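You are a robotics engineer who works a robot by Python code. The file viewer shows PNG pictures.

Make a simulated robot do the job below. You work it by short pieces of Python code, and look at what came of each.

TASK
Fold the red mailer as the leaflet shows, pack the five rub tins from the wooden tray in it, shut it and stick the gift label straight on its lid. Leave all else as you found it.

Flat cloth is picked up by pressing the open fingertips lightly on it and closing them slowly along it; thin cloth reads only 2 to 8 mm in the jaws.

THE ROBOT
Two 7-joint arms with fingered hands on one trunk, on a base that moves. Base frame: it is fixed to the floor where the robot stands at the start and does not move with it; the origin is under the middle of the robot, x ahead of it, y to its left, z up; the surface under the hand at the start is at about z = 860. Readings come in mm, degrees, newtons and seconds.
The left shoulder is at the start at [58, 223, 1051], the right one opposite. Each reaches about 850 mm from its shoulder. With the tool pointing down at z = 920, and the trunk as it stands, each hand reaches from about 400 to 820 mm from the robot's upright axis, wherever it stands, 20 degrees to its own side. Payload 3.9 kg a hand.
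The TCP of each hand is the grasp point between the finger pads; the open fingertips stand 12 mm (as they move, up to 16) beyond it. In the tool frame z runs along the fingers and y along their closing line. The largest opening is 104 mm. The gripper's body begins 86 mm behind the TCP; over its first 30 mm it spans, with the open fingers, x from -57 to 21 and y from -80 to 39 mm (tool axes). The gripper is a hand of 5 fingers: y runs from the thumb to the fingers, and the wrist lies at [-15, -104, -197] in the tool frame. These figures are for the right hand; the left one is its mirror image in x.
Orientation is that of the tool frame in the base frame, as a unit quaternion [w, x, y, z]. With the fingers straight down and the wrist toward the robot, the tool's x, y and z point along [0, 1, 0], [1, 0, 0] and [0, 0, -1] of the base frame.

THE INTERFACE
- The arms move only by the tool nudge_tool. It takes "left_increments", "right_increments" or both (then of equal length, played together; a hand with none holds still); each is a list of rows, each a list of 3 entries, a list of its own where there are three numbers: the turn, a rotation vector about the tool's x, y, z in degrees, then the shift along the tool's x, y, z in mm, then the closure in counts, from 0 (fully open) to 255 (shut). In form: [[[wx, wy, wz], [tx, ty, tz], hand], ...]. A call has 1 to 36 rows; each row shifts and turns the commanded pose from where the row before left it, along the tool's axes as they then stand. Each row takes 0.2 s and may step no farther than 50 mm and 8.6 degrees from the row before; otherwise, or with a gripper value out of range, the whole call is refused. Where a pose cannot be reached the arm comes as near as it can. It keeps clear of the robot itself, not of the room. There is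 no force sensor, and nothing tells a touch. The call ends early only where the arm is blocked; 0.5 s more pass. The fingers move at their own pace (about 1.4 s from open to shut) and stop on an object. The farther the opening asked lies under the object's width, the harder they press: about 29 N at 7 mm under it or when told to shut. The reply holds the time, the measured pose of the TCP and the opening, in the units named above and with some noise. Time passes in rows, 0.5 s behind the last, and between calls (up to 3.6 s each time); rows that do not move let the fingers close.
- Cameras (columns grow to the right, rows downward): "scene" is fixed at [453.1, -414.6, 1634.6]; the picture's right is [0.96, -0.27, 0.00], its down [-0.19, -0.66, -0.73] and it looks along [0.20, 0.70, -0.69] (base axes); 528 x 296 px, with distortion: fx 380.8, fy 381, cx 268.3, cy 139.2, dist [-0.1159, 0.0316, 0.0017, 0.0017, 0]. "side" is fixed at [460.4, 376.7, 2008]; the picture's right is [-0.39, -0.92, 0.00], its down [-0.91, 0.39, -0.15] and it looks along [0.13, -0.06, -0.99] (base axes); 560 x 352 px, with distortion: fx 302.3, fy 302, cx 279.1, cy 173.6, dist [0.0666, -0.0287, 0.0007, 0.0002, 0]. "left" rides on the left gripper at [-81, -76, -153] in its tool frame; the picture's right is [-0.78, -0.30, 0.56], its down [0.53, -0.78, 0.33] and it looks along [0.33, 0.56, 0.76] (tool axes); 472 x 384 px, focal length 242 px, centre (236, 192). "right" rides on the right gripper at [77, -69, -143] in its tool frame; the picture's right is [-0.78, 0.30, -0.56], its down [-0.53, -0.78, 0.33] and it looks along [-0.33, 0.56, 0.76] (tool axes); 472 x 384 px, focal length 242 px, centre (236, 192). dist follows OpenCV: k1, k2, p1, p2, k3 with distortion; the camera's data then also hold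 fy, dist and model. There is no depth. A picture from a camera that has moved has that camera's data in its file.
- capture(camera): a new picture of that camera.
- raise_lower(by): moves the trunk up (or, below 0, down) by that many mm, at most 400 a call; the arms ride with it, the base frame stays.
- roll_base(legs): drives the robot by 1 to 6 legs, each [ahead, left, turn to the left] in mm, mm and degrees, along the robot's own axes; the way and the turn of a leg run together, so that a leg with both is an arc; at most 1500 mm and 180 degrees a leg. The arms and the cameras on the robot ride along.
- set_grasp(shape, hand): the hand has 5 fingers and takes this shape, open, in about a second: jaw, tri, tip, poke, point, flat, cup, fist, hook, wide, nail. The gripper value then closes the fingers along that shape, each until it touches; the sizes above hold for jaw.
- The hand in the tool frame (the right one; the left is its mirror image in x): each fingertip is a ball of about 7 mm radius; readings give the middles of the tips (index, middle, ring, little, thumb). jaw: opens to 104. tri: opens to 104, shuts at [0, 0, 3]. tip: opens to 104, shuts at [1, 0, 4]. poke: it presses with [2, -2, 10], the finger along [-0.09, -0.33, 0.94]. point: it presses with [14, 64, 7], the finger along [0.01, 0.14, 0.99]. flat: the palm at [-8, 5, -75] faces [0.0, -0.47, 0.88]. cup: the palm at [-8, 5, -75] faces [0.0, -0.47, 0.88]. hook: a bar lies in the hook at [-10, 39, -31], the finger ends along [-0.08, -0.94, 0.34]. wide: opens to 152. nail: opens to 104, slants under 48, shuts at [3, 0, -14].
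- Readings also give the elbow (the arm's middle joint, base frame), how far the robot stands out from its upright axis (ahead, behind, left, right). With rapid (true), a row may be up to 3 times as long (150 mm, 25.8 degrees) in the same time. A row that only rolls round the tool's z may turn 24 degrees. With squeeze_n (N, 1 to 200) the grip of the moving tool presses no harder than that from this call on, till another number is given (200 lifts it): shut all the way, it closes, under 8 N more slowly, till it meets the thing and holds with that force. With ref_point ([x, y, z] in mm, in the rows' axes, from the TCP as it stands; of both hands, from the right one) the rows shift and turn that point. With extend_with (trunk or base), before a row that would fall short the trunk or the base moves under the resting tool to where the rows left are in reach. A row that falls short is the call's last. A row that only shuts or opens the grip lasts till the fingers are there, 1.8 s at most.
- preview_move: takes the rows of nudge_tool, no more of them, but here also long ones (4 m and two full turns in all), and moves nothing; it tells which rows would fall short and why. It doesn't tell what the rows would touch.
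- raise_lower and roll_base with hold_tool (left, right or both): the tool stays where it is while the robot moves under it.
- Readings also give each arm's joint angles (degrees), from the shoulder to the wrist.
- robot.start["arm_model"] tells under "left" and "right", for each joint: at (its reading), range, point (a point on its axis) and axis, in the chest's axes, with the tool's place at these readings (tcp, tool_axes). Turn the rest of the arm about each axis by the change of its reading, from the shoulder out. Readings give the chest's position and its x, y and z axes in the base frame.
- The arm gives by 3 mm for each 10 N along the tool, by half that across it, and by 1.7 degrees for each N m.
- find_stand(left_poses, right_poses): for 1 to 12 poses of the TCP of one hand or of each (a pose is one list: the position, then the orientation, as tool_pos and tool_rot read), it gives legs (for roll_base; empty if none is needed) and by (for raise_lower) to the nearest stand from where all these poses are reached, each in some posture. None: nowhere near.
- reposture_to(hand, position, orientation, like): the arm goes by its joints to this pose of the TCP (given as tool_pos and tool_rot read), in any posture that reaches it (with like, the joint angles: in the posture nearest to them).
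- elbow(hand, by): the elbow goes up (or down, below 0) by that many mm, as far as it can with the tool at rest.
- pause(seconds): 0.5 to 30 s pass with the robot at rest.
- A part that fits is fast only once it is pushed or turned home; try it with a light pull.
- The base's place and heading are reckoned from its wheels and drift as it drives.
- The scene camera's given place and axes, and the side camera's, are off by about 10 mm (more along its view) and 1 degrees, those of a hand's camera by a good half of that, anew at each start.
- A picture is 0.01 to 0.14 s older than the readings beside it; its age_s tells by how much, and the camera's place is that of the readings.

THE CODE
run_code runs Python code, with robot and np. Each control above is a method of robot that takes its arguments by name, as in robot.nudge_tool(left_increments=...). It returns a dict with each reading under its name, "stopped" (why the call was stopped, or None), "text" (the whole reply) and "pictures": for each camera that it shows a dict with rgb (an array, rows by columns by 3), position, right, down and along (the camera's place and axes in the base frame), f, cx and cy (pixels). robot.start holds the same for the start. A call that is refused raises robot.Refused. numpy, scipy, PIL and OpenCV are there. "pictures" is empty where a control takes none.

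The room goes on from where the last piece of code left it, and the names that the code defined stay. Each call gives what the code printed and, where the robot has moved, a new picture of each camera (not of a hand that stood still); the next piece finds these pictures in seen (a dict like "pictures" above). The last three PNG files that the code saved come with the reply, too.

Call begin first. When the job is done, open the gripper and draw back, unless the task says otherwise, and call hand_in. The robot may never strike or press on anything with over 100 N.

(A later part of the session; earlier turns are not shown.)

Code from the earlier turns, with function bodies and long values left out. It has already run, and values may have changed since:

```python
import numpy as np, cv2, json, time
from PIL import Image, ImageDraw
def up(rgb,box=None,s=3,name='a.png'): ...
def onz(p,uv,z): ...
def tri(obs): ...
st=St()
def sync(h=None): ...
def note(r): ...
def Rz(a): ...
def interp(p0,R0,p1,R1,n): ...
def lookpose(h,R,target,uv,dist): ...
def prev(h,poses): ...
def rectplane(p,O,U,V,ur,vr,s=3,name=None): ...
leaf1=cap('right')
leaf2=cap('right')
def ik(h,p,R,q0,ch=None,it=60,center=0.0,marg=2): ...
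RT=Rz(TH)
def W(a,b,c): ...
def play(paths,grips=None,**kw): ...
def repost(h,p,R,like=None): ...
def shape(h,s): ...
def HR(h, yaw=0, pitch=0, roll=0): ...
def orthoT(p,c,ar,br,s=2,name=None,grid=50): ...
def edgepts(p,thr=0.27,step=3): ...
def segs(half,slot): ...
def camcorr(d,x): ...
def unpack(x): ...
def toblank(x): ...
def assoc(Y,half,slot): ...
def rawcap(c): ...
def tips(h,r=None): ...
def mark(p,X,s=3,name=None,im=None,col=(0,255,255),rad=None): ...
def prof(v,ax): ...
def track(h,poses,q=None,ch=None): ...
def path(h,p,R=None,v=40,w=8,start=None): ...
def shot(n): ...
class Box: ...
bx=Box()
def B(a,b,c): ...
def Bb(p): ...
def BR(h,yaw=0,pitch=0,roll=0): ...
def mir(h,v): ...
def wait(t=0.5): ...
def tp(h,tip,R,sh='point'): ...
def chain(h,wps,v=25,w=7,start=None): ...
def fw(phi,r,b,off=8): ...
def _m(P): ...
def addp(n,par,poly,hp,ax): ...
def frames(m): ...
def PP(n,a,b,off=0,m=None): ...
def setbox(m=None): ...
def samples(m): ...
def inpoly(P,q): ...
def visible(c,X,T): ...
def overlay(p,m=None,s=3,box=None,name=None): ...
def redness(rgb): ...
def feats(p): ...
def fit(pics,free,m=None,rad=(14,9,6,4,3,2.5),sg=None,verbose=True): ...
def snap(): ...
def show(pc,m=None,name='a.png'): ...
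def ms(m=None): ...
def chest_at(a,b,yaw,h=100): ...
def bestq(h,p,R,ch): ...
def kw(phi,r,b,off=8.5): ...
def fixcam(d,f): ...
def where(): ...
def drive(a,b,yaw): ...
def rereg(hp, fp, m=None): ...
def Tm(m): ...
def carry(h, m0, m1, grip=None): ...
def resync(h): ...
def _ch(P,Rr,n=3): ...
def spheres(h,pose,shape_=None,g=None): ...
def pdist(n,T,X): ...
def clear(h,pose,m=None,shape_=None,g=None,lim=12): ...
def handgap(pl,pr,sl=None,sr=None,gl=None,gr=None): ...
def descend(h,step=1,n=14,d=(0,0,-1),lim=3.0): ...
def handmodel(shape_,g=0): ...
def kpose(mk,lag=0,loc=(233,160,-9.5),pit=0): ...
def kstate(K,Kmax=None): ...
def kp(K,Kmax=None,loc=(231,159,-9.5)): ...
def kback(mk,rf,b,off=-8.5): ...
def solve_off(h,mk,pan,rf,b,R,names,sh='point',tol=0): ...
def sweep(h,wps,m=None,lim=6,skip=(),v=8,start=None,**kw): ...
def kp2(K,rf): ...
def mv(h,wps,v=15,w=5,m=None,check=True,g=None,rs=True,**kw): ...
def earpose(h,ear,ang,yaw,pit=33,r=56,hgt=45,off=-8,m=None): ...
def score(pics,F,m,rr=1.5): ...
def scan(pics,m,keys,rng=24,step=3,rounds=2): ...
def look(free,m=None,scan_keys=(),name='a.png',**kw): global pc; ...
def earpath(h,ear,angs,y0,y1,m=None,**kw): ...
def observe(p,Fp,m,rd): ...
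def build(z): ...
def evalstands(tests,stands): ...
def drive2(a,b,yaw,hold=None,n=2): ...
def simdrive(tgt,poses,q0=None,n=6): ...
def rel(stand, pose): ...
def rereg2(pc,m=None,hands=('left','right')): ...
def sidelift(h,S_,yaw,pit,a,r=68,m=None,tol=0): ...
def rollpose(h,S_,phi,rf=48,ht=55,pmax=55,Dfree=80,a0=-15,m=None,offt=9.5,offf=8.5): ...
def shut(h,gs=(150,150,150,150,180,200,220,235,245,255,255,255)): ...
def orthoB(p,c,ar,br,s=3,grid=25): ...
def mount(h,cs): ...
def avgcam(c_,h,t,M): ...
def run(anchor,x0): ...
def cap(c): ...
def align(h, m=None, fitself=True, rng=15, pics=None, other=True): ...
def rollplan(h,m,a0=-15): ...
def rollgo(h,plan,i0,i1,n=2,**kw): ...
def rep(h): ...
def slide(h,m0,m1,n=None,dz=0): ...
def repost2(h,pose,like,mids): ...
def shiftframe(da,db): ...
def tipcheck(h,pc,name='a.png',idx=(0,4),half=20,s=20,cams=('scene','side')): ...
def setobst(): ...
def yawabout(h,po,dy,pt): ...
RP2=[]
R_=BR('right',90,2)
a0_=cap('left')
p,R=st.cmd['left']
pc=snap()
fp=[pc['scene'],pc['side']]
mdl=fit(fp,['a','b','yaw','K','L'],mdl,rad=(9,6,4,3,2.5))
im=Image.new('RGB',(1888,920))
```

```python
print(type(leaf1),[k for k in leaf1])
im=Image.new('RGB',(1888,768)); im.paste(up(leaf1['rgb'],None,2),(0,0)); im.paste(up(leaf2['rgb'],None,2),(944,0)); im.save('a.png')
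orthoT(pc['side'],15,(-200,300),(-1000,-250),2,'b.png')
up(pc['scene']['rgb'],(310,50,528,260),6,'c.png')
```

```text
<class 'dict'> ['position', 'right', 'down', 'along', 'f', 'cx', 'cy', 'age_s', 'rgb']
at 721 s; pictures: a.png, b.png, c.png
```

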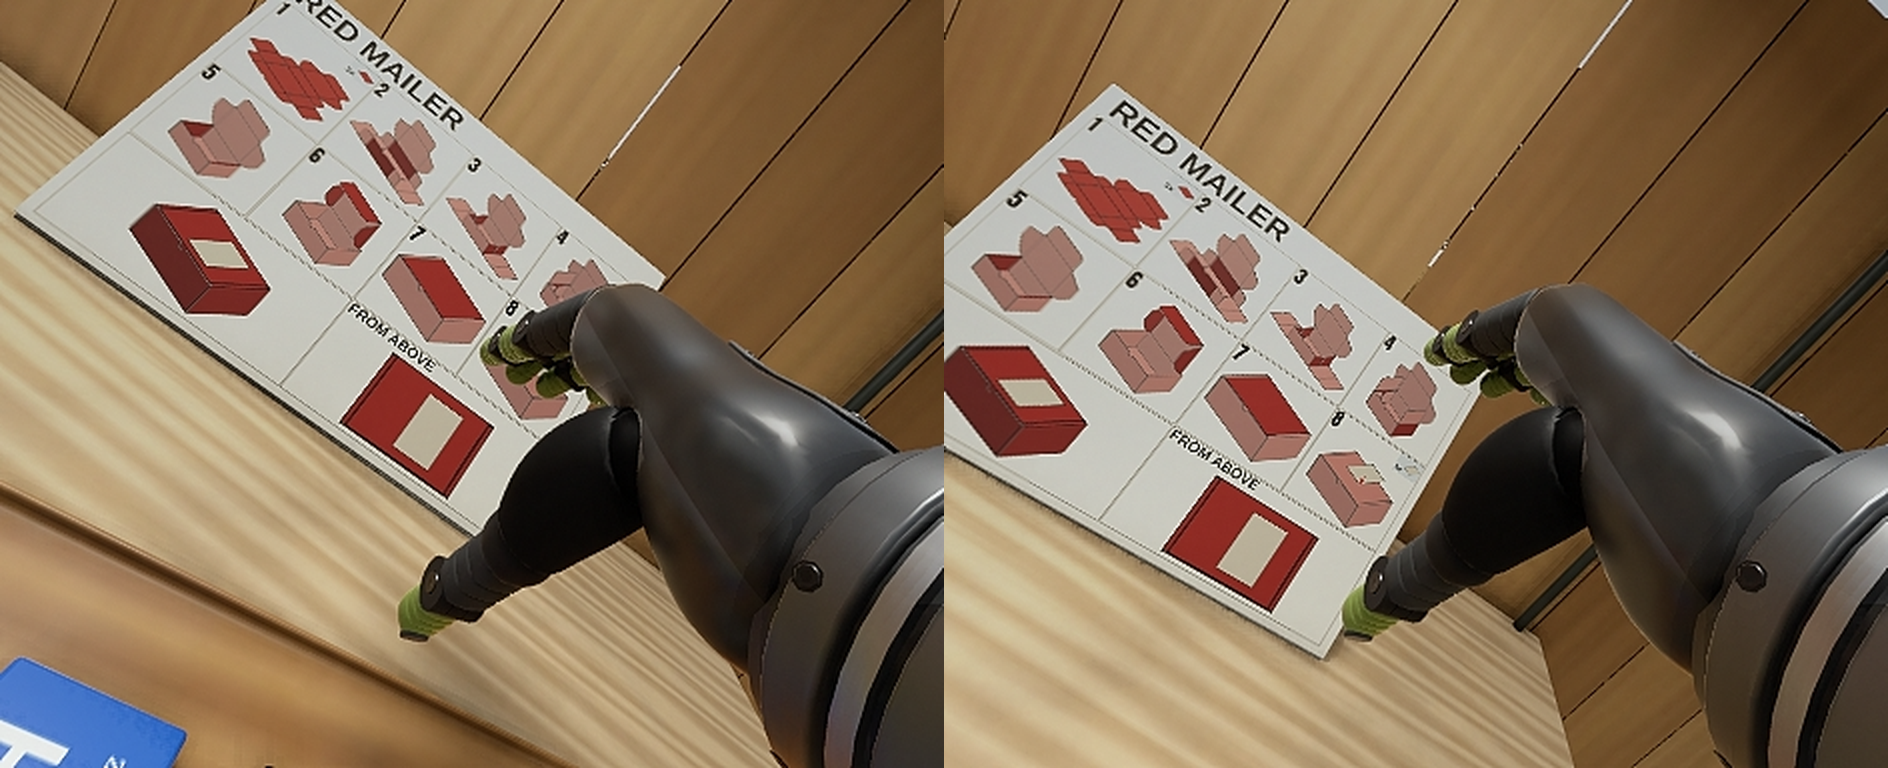

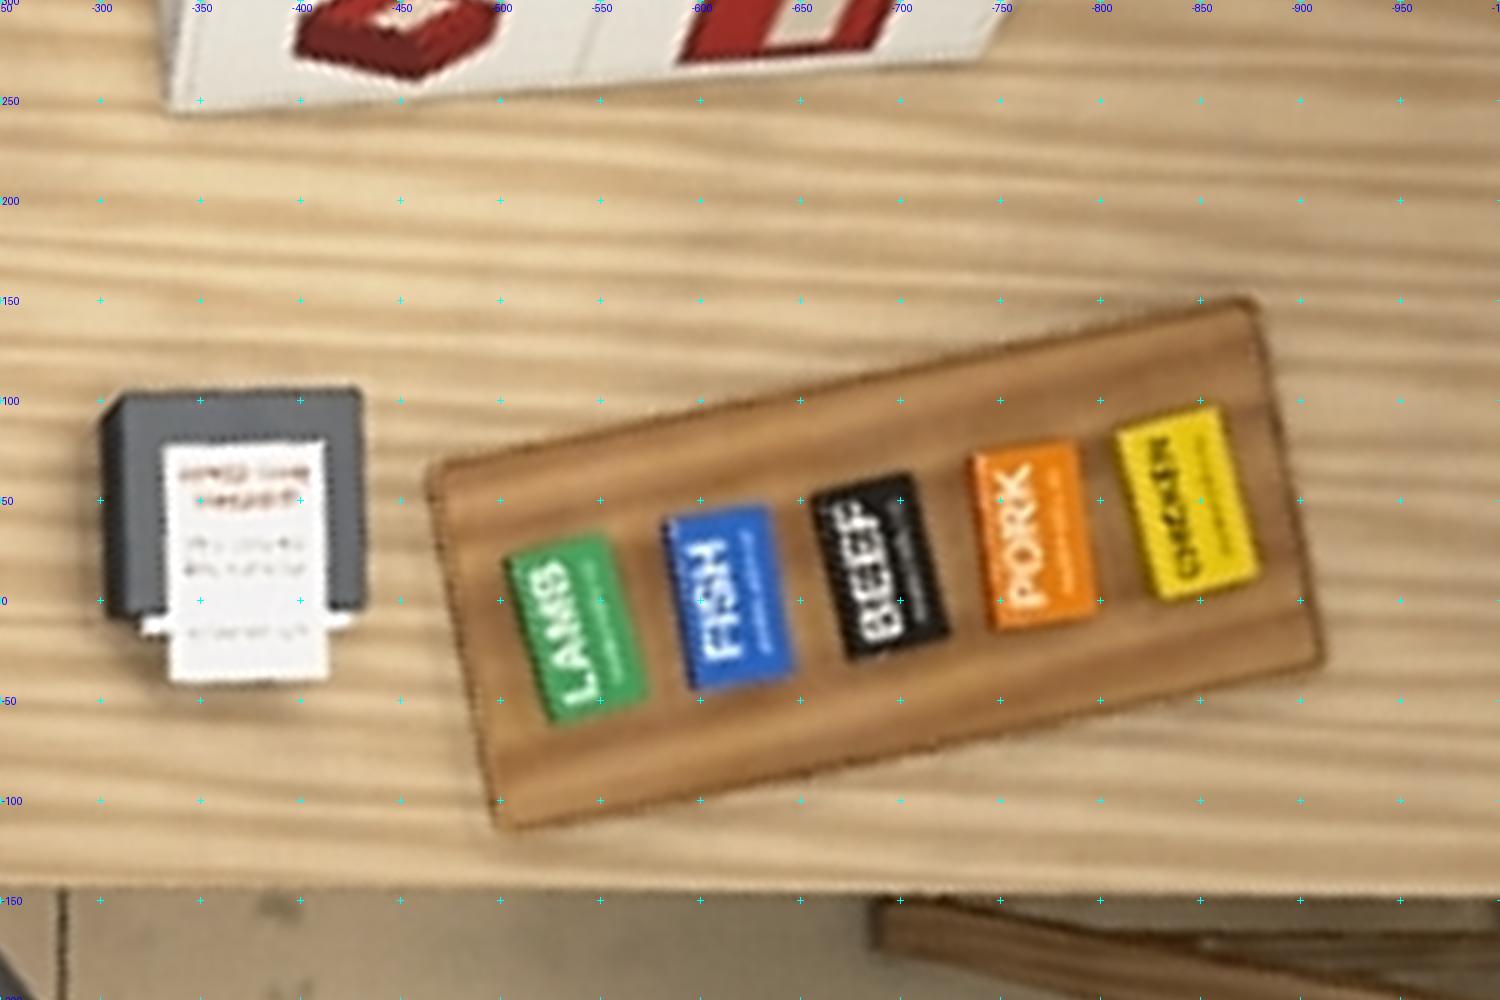

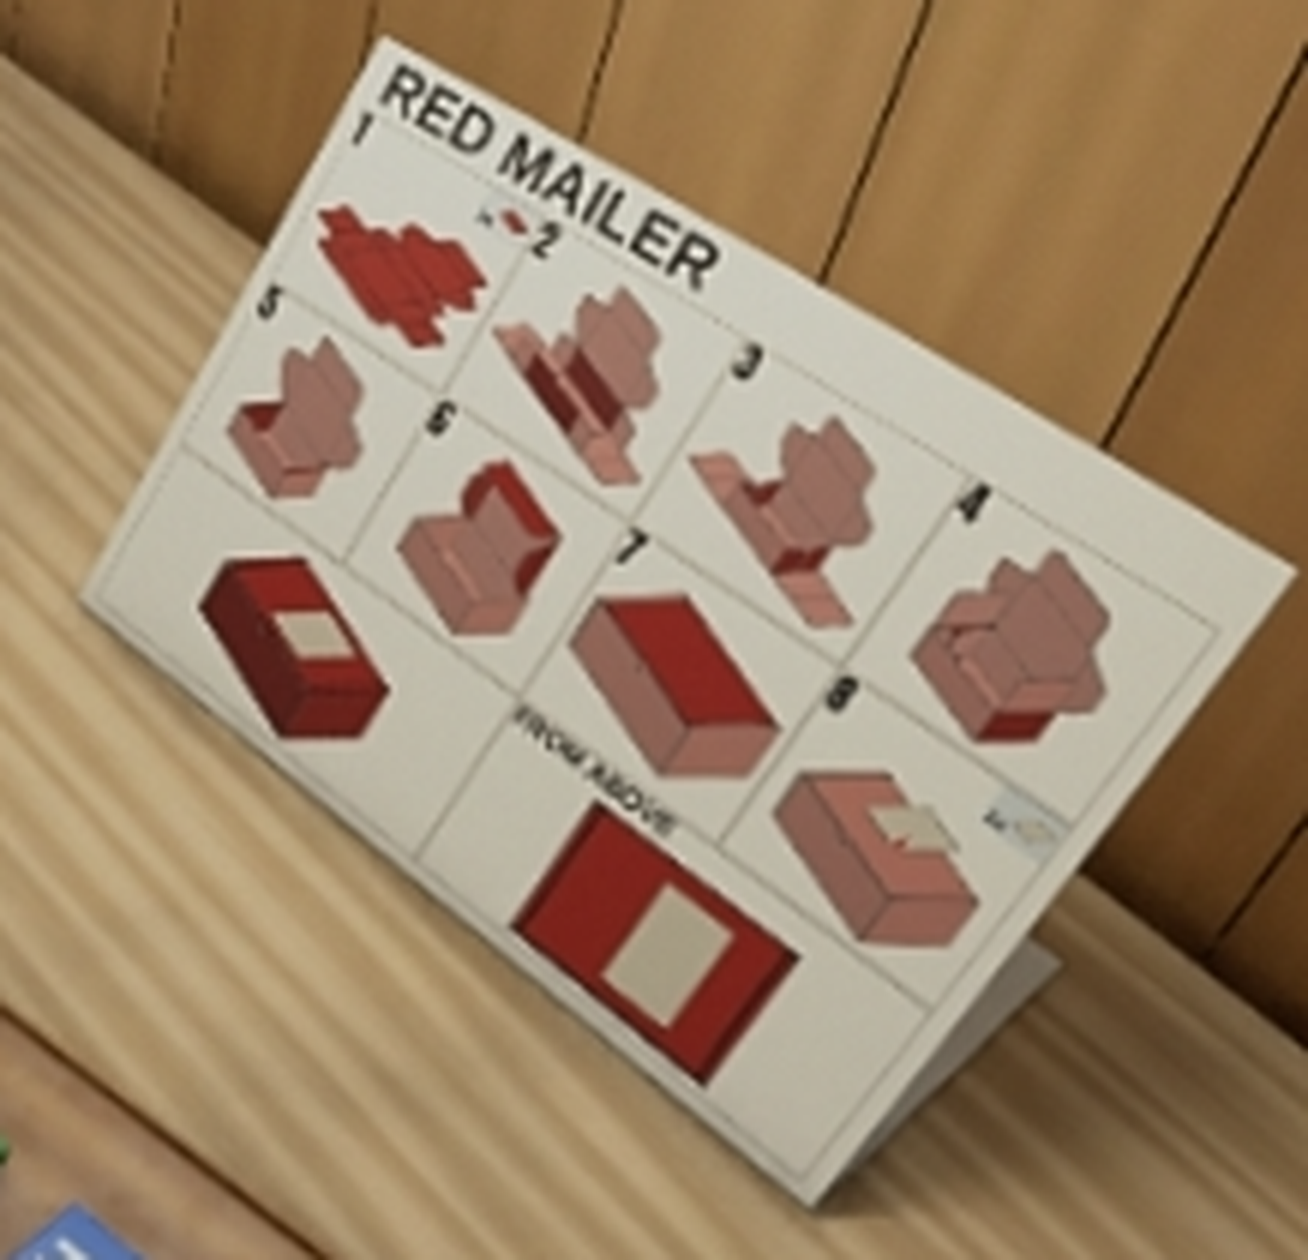

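```python
tt=[('right',(W(-14,-535,30),HR('right',14,0))),('right',(W(50,-840,30),HR('right',14,0))),('right',(W(50,-840,170),HR('right',14,0))),('right',(W(-20,-185,20),HR('right',0,0))),('right',(W(-20,-70,20),HR('right',0,0))),('right',(W(-20,-70,170),HR('right',0,0)))]
evalstands(tt,[(-540,-380,0),(-560,-330,0),(-520,-350,0),(-520,-380,10),(-500,-400,15),(-560,-380,10),(-480,-350,5)])
```

```text
(-540, -380, 0) [(37, 107), (61, 68), (45, 68), (6, 60), None, None]
(-560, -330, 0) [(42, 102), (48, 50), (43, 50), (15, 67), None, None]
(-520, -350, 0) [(32, 112), (61, 69), (45, 69), (13, 73), None, None]
(-520, -380, 10) [(24, 120), (61, 83), (47, 83), (19, 76), None, None]
(-500, -400, 15) [(16, 128), (50, 94), (50, 94), (22, 80), None, None]
(-560, -380, 10) [(33, 111), (66, 72), (46, 72), (18, 67), None, None]
(-480, -350, 5) [(19, 125), (61, 83), (47, 83), (19, 86), None, None]
at 721 s; pictures: none, as the robot has not moved
```

```python
def boxpt(m,a,b,c): return W(m[0],m[1],2)+RT@Rz(m[2])@np.array([a,b,c],float)
for mb in [(-5,-140,25),(0,-150,32)]:
    tt=[('right',(W(-14,-535,30),HR('right',14,0))),('right',(W(50,-840,30),HR('right',14,0))),('right',(W(50,-840,170),HR('right',14,0)))]+[('right',(boxpt(mb,0,b,c),HR('right',mb[2],0))) for b,c in [(-40,20),(70,20),(70,170)]]
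    print(mb); evalstands(tt,[(-540,-380,10),(-560,-380,15),(-540,-420,20),(-560,-340,10),(-580,-360,15),(-530,-340,5)])
```

```text
(-5, -140, 25)
(-540, -380, 10) [(28, 116), (66, 78), (47, 78), (23, 68), (5, 51), (5, 51)]
(-560, -380, 15) [(28, 116), (63, 76), (47, 76), (29, 70), (11, 53), (12, 54)]
(-540, -420, 20) [(21, 123), (51, 91), (50, 91), (30, 71), (11, 51), (11, 52)]
(-560, -340, 10) [(33, 111), (62, 64), (45, 64), (30, 72), (13, 59), (13, 60)]
(-580, -360, 15) [(33, 111), (65, 67), (46, 67), (32, 69), (15, 54), (15, 55)]
(-530, -340, 5) [(30, 114), (63, 69), (45, 69), (25, 74), (8, 61), (8, 61)]
(0, -150, 32)
(-540, -380, 10) [(28, 116), (66, 78), (47, 78), (26, 68), (10, 58), (10, 59)]
(-560, -380, 15) [(28, 116), (63, 76), (47, 76), (32, 69), (16, 60), (17, 60)]
(-540, -420, 20) [(21, 123), (51, 91), (50, 91), (33, 72), (16, 59), (16, 59)]
(-560, -340, 10) [(33, 111), (62, 64), (45, 64), (31, 71), (18, 65), (18, 65)]
(-580, -360, 15) [(33, 111), (65, 67), (46, 67), (34, 68), (20, 61), (20, 61)]
(-530, -340, 5) [(30, 114), (63, 69), (45, 69), (27, 73), (12, 66), (12, 67)]
at 721 s; pictures: none, as the robot has not moved
```

```python
p,R=st.cmd['left']; mv('left',[(p+[0,0,60]-bx.R[:,0]*30,R)],v=20)
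R_=BR('right',90,2)
mv('right',[(B(-12,-104,110),R_),(B(-12,-104,48),R_)],v=12)
play({'right':[st.cmd['right']]*7},{'right':[200,215,230,245,255,255,255]},squeeze_n=22); rep('right')
p,R=st.cmd['right']; mv('right',[(p+[0,0,1.5],R)])
def carrybase(m0,m1,n):
    w=where(); r_=Rz(-m0[2])[:2,:2]@(w[:2]-m0[:2]); legs=[]; cur=w.copy()
    for i in range(1,n+1):
        m=np.array(m0)+(np.array(m1)-m0)*i/n; nx=np.r_[m[:2]+Rz(m[2])[:2,:2]@r_,w[2]+m[2]-m0[2]]
        d=Rz(-nx[2])[:2,:2]@(nx[:2]-cur[:2]); legs+=[[0,0,float(nx[2]-cur[2])],[float(d[0]),float(d[1]),0]]; cur=nx
    return legs,cur
m0=np.array([mdl['a'],mdl['b'],mdl['yaw']]); mid=np.array([-25,0,14.])
legs,cur=carrybase(m0,mid,3); print(np.round(legs,1),cur)
r=note(robot.roll_base(legs=legs)); sync(); resync('left'); resync('right'); print(where())
pc=snap(); fp=[pc['scene'],pc['side']]
mdl=fit(fp,['a','b','yaw'],scan(fp,dict(mdl,a=mid[0],b=mid[1],yaw=mid[2]-3),['a','b','yaw'],rng=36),rad=(6,4,3,2.5)); setbox(); show(pc); rep('right')
```

```text
left err [-1.52  1.42  0.8 ] [-0.13 -0.03  0.1 ] j [ 82.  37. -70.  99.  55. -64.  37.]
right err [1.83 0.22 1.  ] [ 0.18  0.1  -0.11] j [  93.   22. -103.   58.  -47.   59.  114.]
right err [ 1.3 -0.2  0.8] w 11.5 tips [[-17.6, -92.3, 46.1], [-0.2, -92.7, 46.3], [-11.9, -111.0, 48.0]]
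right err [ 0.83 -0.48  1.2 ] [0.06 0.19 0.13] j [  93.   22. -103.   58.  -47.   59.  114.]
[[  0.    0.    5.3]
 [ 13.8 -82.8   0. ]
 [  0.    0.    5.3]
 [ 11.3 -83.8   0. ]
 [  0.    0.    5.3]
 [  8.6 -84.5   0. ]] [-585.8  -209.82   15.87]
[-584.7  -208.78   15.7 ]
fit {'a': -18.7, 'b': 6.6, 'yaw': 8.8} n [270, 347] med 0.49
right err [-0.3  2.2 -1.1] w 10.1 tips [[-14.6, -99.7, 44.8], [0.4, -99.7, 46.0], [-9.9, -118.5, 47.6]]
at 734 s; pictures: scene, right, left, side, a.png
```

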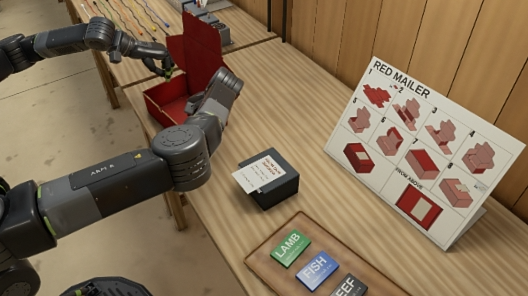

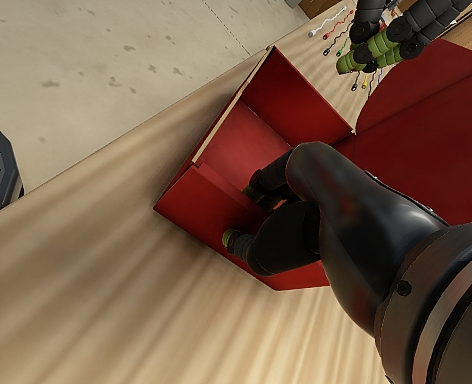

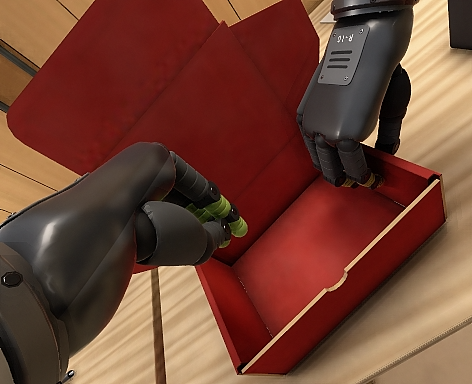

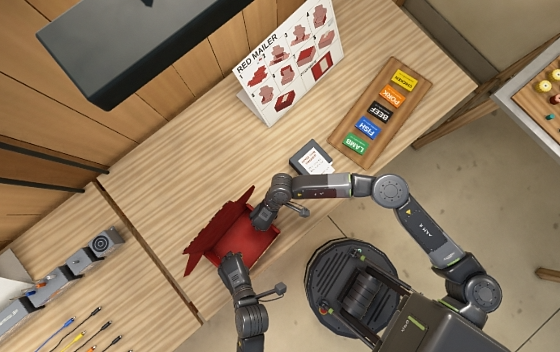

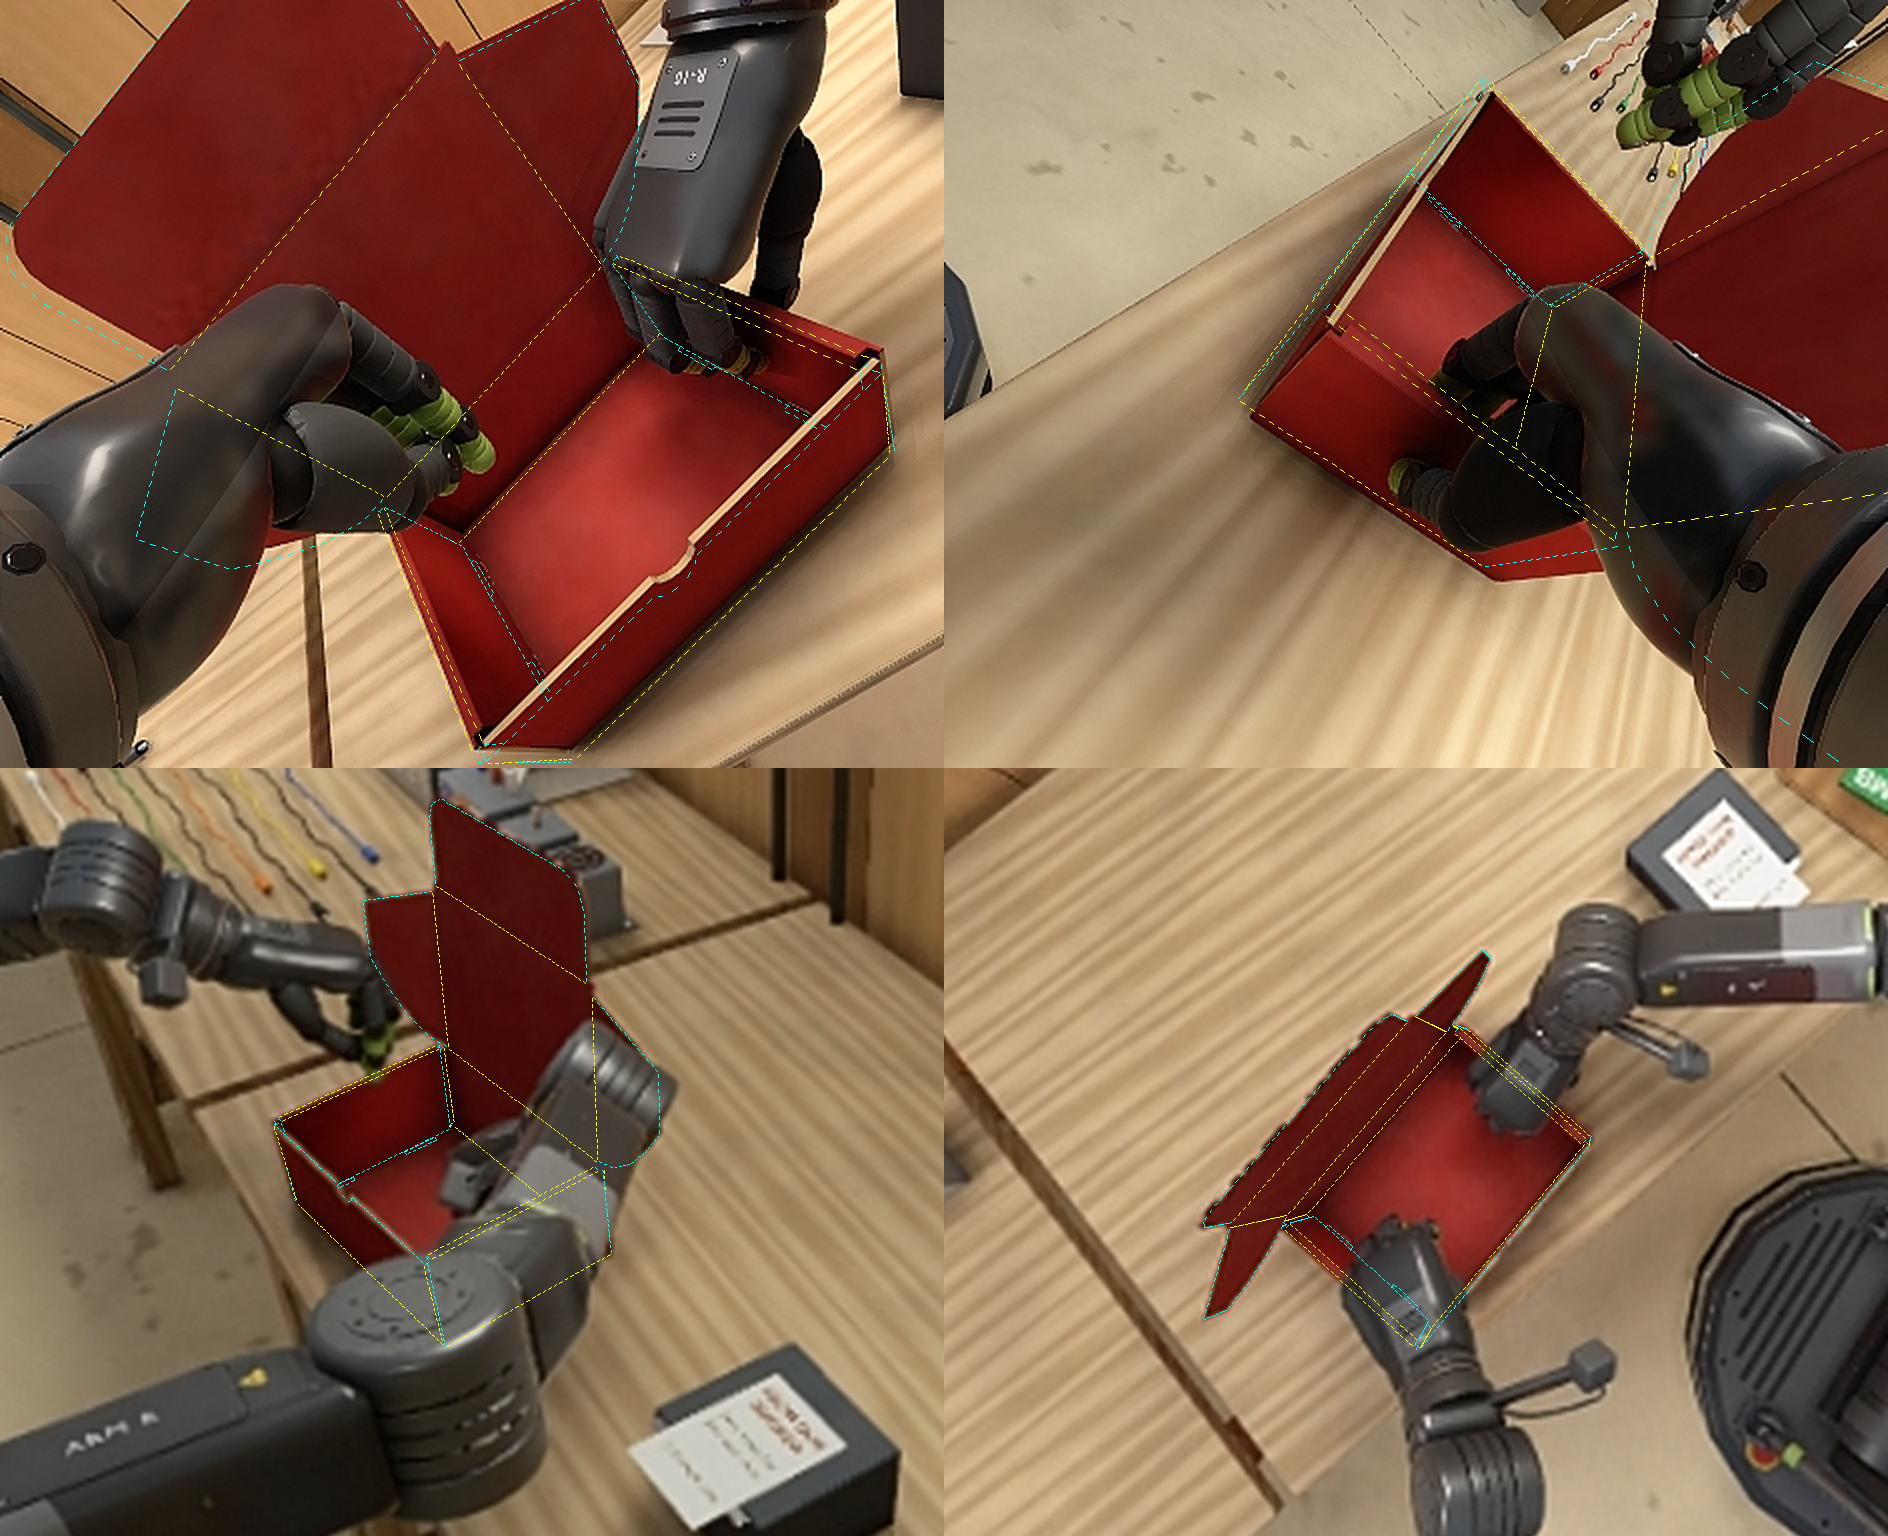

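```python
import inspect
print(where()); print(mdl)
for h in ('left','right'): rep(h)
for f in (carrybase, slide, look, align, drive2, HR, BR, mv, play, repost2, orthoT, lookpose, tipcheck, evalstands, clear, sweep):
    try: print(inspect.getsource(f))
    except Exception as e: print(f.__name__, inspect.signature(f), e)
pc=snap()
print(type(pc), pc.keys() if hasattr(pc,'keys') else '')
```

```text
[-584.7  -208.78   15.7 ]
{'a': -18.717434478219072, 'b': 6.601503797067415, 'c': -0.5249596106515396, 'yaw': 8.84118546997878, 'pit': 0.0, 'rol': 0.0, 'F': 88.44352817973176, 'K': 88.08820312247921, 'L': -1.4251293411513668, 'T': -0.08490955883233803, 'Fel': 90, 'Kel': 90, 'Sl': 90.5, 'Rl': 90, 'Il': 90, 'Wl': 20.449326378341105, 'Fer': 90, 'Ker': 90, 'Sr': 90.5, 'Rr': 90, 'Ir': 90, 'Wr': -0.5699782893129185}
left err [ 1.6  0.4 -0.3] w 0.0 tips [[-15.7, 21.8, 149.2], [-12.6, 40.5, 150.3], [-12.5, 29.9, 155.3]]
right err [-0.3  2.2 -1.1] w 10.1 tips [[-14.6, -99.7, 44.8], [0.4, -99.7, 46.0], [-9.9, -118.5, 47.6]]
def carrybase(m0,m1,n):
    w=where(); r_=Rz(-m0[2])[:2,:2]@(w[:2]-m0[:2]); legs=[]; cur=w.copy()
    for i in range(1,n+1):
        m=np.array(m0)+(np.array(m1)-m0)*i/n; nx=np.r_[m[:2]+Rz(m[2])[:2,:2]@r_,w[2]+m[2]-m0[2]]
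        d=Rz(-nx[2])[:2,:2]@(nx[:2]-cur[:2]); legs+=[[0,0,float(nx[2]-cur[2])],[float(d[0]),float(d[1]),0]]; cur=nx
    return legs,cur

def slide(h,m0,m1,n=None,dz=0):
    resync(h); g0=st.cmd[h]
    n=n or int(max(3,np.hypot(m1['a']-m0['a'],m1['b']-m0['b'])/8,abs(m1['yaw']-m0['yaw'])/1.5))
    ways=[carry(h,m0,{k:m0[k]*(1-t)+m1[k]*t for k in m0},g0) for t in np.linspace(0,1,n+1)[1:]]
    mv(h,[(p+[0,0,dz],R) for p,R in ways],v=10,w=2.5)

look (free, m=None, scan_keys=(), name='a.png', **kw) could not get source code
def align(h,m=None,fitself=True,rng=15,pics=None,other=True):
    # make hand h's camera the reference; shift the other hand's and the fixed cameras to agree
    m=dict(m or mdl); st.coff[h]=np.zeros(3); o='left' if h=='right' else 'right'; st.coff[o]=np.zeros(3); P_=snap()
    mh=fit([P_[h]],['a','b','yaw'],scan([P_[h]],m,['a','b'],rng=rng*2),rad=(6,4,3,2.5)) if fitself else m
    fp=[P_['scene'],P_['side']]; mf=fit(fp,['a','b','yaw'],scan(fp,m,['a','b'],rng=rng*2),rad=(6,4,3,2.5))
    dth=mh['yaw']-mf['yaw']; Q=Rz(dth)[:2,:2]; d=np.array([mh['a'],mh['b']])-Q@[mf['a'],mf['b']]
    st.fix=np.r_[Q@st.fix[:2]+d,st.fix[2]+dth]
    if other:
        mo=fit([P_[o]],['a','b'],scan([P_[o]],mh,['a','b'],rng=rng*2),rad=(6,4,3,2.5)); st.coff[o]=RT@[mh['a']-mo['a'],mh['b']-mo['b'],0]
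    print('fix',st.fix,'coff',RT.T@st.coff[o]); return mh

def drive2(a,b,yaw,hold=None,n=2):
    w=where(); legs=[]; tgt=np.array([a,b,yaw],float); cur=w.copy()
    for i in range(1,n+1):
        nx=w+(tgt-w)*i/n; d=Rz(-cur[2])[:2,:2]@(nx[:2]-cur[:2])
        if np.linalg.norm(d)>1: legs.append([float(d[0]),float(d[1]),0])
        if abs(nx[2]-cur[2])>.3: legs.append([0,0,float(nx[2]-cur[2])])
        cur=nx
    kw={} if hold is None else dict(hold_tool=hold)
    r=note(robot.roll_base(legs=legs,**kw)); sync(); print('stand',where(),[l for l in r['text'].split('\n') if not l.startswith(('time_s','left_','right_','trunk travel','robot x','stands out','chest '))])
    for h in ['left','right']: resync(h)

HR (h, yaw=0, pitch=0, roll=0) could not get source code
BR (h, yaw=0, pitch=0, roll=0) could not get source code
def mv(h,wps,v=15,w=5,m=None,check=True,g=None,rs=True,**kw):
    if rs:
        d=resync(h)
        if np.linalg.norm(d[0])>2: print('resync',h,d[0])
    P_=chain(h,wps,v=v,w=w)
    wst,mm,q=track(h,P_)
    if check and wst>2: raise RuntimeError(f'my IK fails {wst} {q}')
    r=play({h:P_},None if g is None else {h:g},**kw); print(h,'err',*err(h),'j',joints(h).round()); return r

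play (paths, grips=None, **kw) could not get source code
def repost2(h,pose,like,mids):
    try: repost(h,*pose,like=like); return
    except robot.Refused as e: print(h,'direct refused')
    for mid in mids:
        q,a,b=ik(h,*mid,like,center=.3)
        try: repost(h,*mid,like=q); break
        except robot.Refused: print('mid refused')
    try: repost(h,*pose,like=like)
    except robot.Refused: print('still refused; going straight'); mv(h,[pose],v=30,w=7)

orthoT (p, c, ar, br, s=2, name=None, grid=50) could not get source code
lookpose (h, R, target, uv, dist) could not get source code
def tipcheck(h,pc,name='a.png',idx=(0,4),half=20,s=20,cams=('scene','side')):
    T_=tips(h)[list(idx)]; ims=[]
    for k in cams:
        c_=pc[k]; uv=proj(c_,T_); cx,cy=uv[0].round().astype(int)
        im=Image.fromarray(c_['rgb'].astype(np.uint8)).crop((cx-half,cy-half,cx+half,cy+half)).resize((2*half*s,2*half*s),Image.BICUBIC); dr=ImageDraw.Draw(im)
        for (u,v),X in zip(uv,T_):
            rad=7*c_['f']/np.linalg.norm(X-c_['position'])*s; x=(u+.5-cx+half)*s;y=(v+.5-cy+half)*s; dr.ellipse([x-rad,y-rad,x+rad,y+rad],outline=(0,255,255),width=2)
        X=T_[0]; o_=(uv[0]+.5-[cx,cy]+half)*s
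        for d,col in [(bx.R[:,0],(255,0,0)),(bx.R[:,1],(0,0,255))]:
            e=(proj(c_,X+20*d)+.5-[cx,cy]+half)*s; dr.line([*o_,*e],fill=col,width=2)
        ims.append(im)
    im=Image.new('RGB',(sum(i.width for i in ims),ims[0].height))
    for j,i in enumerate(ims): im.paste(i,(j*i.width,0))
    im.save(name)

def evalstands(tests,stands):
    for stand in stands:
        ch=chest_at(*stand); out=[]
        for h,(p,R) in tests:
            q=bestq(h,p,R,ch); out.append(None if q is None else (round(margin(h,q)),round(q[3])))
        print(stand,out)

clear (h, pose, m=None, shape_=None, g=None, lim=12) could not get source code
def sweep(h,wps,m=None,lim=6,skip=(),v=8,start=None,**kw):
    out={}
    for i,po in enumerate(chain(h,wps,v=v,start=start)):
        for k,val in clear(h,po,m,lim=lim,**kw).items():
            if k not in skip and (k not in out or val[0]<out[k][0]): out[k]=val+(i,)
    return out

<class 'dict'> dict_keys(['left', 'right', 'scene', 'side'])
at 737 s; pictures: none, as the robot has not moved
```

```python
def quad(pc,name='a.png',s=2):
    ims=[Image.fromarray(pc[k]['rgb'].astype(np.uint8)) for k in ('scene','side','left','right')]
    ims=[i.resize((int(i.width*s),int(i.height*s)),Image.BICUBIC) for i in ims]
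    Wd=ims[0].width+ims[1].width; H1=max(ims[0].height,ims[1].height)
    im=Image.new('RGB',(Wd,H1+ims[2].height))
    im.paste(ims[0],(0,0)); im.paste(ims[1],(ims[0].width,0)); im.paste(ims[2],(0,H1)); im.paste(ims[3],(ims[2].width,H1)); im.save(name)
quad(pc,s=1.6)
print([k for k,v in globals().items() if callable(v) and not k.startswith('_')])
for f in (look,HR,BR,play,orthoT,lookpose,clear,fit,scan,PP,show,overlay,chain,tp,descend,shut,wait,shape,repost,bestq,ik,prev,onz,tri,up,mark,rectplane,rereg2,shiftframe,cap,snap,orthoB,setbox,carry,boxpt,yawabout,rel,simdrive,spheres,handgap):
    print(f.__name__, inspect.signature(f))
```

```text
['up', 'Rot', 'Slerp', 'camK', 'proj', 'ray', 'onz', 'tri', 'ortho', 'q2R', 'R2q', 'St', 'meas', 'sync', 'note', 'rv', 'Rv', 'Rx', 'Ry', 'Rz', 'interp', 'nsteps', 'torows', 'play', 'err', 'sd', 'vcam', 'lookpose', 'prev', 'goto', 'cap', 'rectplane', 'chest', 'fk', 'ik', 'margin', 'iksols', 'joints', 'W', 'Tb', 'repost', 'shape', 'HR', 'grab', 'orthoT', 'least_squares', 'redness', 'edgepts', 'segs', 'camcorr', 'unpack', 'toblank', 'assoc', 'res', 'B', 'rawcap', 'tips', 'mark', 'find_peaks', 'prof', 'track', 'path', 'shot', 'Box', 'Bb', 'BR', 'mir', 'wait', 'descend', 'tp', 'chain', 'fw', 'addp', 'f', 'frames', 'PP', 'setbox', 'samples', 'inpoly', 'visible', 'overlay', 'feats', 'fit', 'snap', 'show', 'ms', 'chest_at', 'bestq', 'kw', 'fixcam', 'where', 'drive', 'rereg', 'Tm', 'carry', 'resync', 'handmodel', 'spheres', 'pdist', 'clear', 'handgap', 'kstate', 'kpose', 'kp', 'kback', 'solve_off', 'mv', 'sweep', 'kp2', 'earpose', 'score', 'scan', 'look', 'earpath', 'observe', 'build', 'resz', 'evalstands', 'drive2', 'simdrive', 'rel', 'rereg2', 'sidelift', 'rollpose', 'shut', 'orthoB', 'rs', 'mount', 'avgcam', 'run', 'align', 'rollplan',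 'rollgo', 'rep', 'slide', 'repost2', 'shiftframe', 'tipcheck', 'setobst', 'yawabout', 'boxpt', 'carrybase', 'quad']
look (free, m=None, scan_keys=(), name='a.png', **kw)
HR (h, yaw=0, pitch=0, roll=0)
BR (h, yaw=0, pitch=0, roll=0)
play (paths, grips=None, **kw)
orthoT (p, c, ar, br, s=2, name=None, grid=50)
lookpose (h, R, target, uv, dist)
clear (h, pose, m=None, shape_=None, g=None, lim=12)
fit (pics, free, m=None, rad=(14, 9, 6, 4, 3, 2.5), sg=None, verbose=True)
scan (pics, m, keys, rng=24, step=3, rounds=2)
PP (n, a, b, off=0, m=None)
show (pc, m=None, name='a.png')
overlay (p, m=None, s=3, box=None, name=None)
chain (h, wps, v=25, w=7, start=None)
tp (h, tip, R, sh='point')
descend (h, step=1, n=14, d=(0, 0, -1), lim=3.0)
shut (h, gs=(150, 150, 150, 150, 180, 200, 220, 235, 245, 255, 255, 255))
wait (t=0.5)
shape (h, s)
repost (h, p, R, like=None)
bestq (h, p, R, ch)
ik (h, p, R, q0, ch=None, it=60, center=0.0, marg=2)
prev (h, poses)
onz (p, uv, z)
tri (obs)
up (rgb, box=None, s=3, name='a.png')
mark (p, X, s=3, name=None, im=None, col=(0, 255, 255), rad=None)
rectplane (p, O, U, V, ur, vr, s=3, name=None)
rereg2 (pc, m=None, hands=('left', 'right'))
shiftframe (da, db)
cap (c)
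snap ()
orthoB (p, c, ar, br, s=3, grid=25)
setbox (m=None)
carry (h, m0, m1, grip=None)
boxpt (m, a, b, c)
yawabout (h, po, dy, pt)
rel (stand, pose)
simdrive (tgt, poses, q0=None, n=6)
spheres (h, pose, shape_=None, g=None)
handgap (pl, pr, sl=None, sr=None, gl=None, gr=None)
at 737 s; pictures: a.png
```

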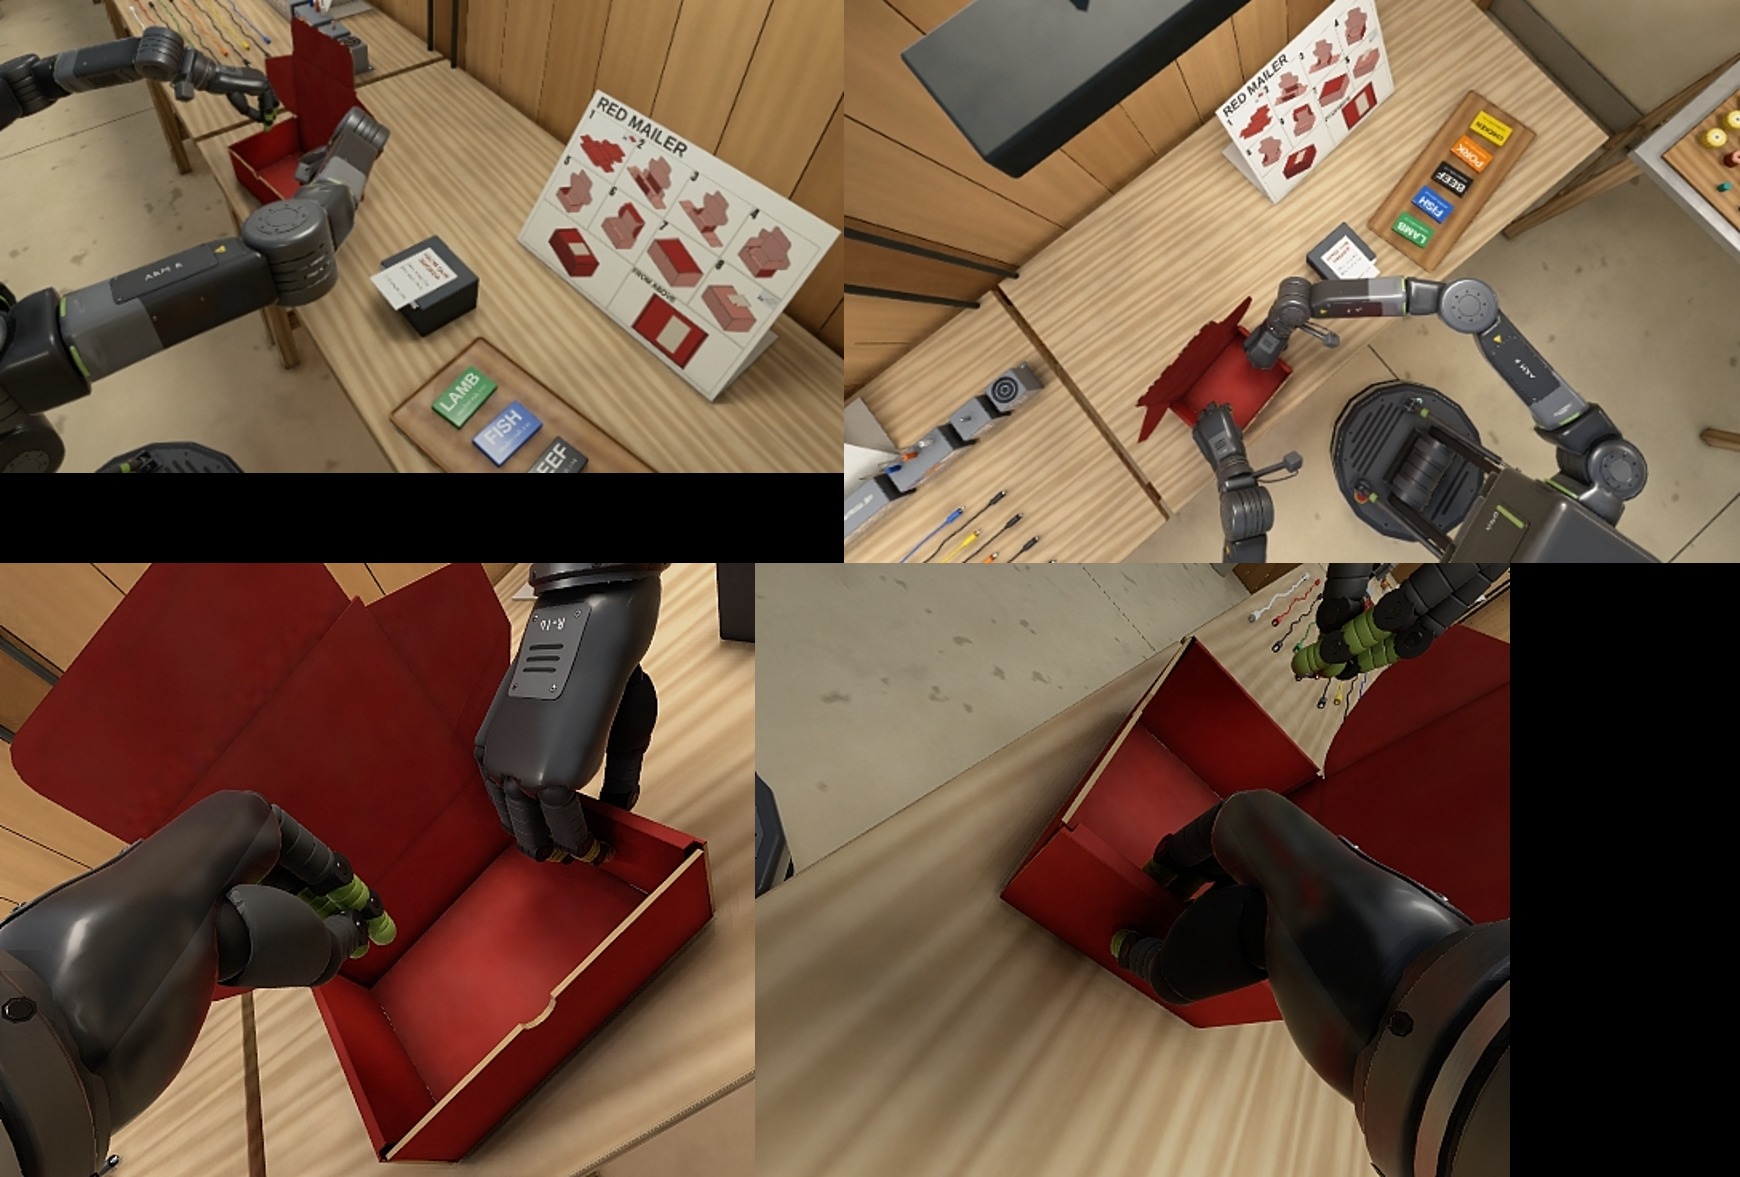

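```python
m0=np.array([mdl['a'],mdl['b'],mdl['yaw']]); m1=np.array([-10,-70,18.])
legs,cur=carrybase(m0,m1,3); print(legs,cur)
r=note(robot.roll_base(legs=legs)); sync(); print(r['stopped'],where())
for h in ('left','right'): resync(h); rep(h)
mdl.update(a=m1[0],b=m1[1],yaw=m1[2]); 
pc=snap(); fp=[pc['scene'],pc['side']]
m=fit(fp,['a','b','yaw'],scan(fp,mdl,['a','b'],rng=30),rad=(6,4,3,2.5)); print(m); show(pc,m)
```

```text
[[0, 0, 3.0529381766737416], [-3.4272256784183432, -57.31214889180822, 0], [0, 0, 3.0529381766737345], [-4.756938448076155, -56.98586141790787, 0], [0, 0, 3.0529381766737416], [-6.067386408487259, -56.58921836871842, 0]] [-534.48 -372.72   24.86]
None [-535.33 -373.62   24.8 ]
left err [ 0.9 -0.8  0.4] w 0.0 tips [[-28.0, -61.3, 150.5], [-22.5, -43.8, 149.6], [-18.1, -54.2, 158.7]]
right err [ 0.  -1.3 -0.2] w 10.1 tips [[-1.1, -182.9, 47.4], [13.8, -179.6, 46.8], [7.8, -200.7, 48.3]]
fit {'a': -11.3, 'b': -65.0, 'yaw': 17.7} n [366, 349] med 0.49
{'a': -11.2658081641188, 'b': -64.95797854790054, 'c': -0.5249596106515396, 'yaw': 17.698208212020013, 'pit': 0.0, 'rol': 0.0, 'F': 88.44352817973176, 'K': 88.08820312247921, 'L': -1.4251293411513668, 'T': -0.08490955883233803, 'Fel': 90, 'Kel': 90, 'Sl': 90.5, 'Rl': 90, 'Il': 90, 'Wl': 20.449326378341105, 'Fer': 90, 'Ker': 90, 'Sr': 90.5, 'Rr': 90, 'Ir': 90, 'Wr': -0.5699782893129185}
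at 746 s; pictures: scene, right, left, side, a.png
```

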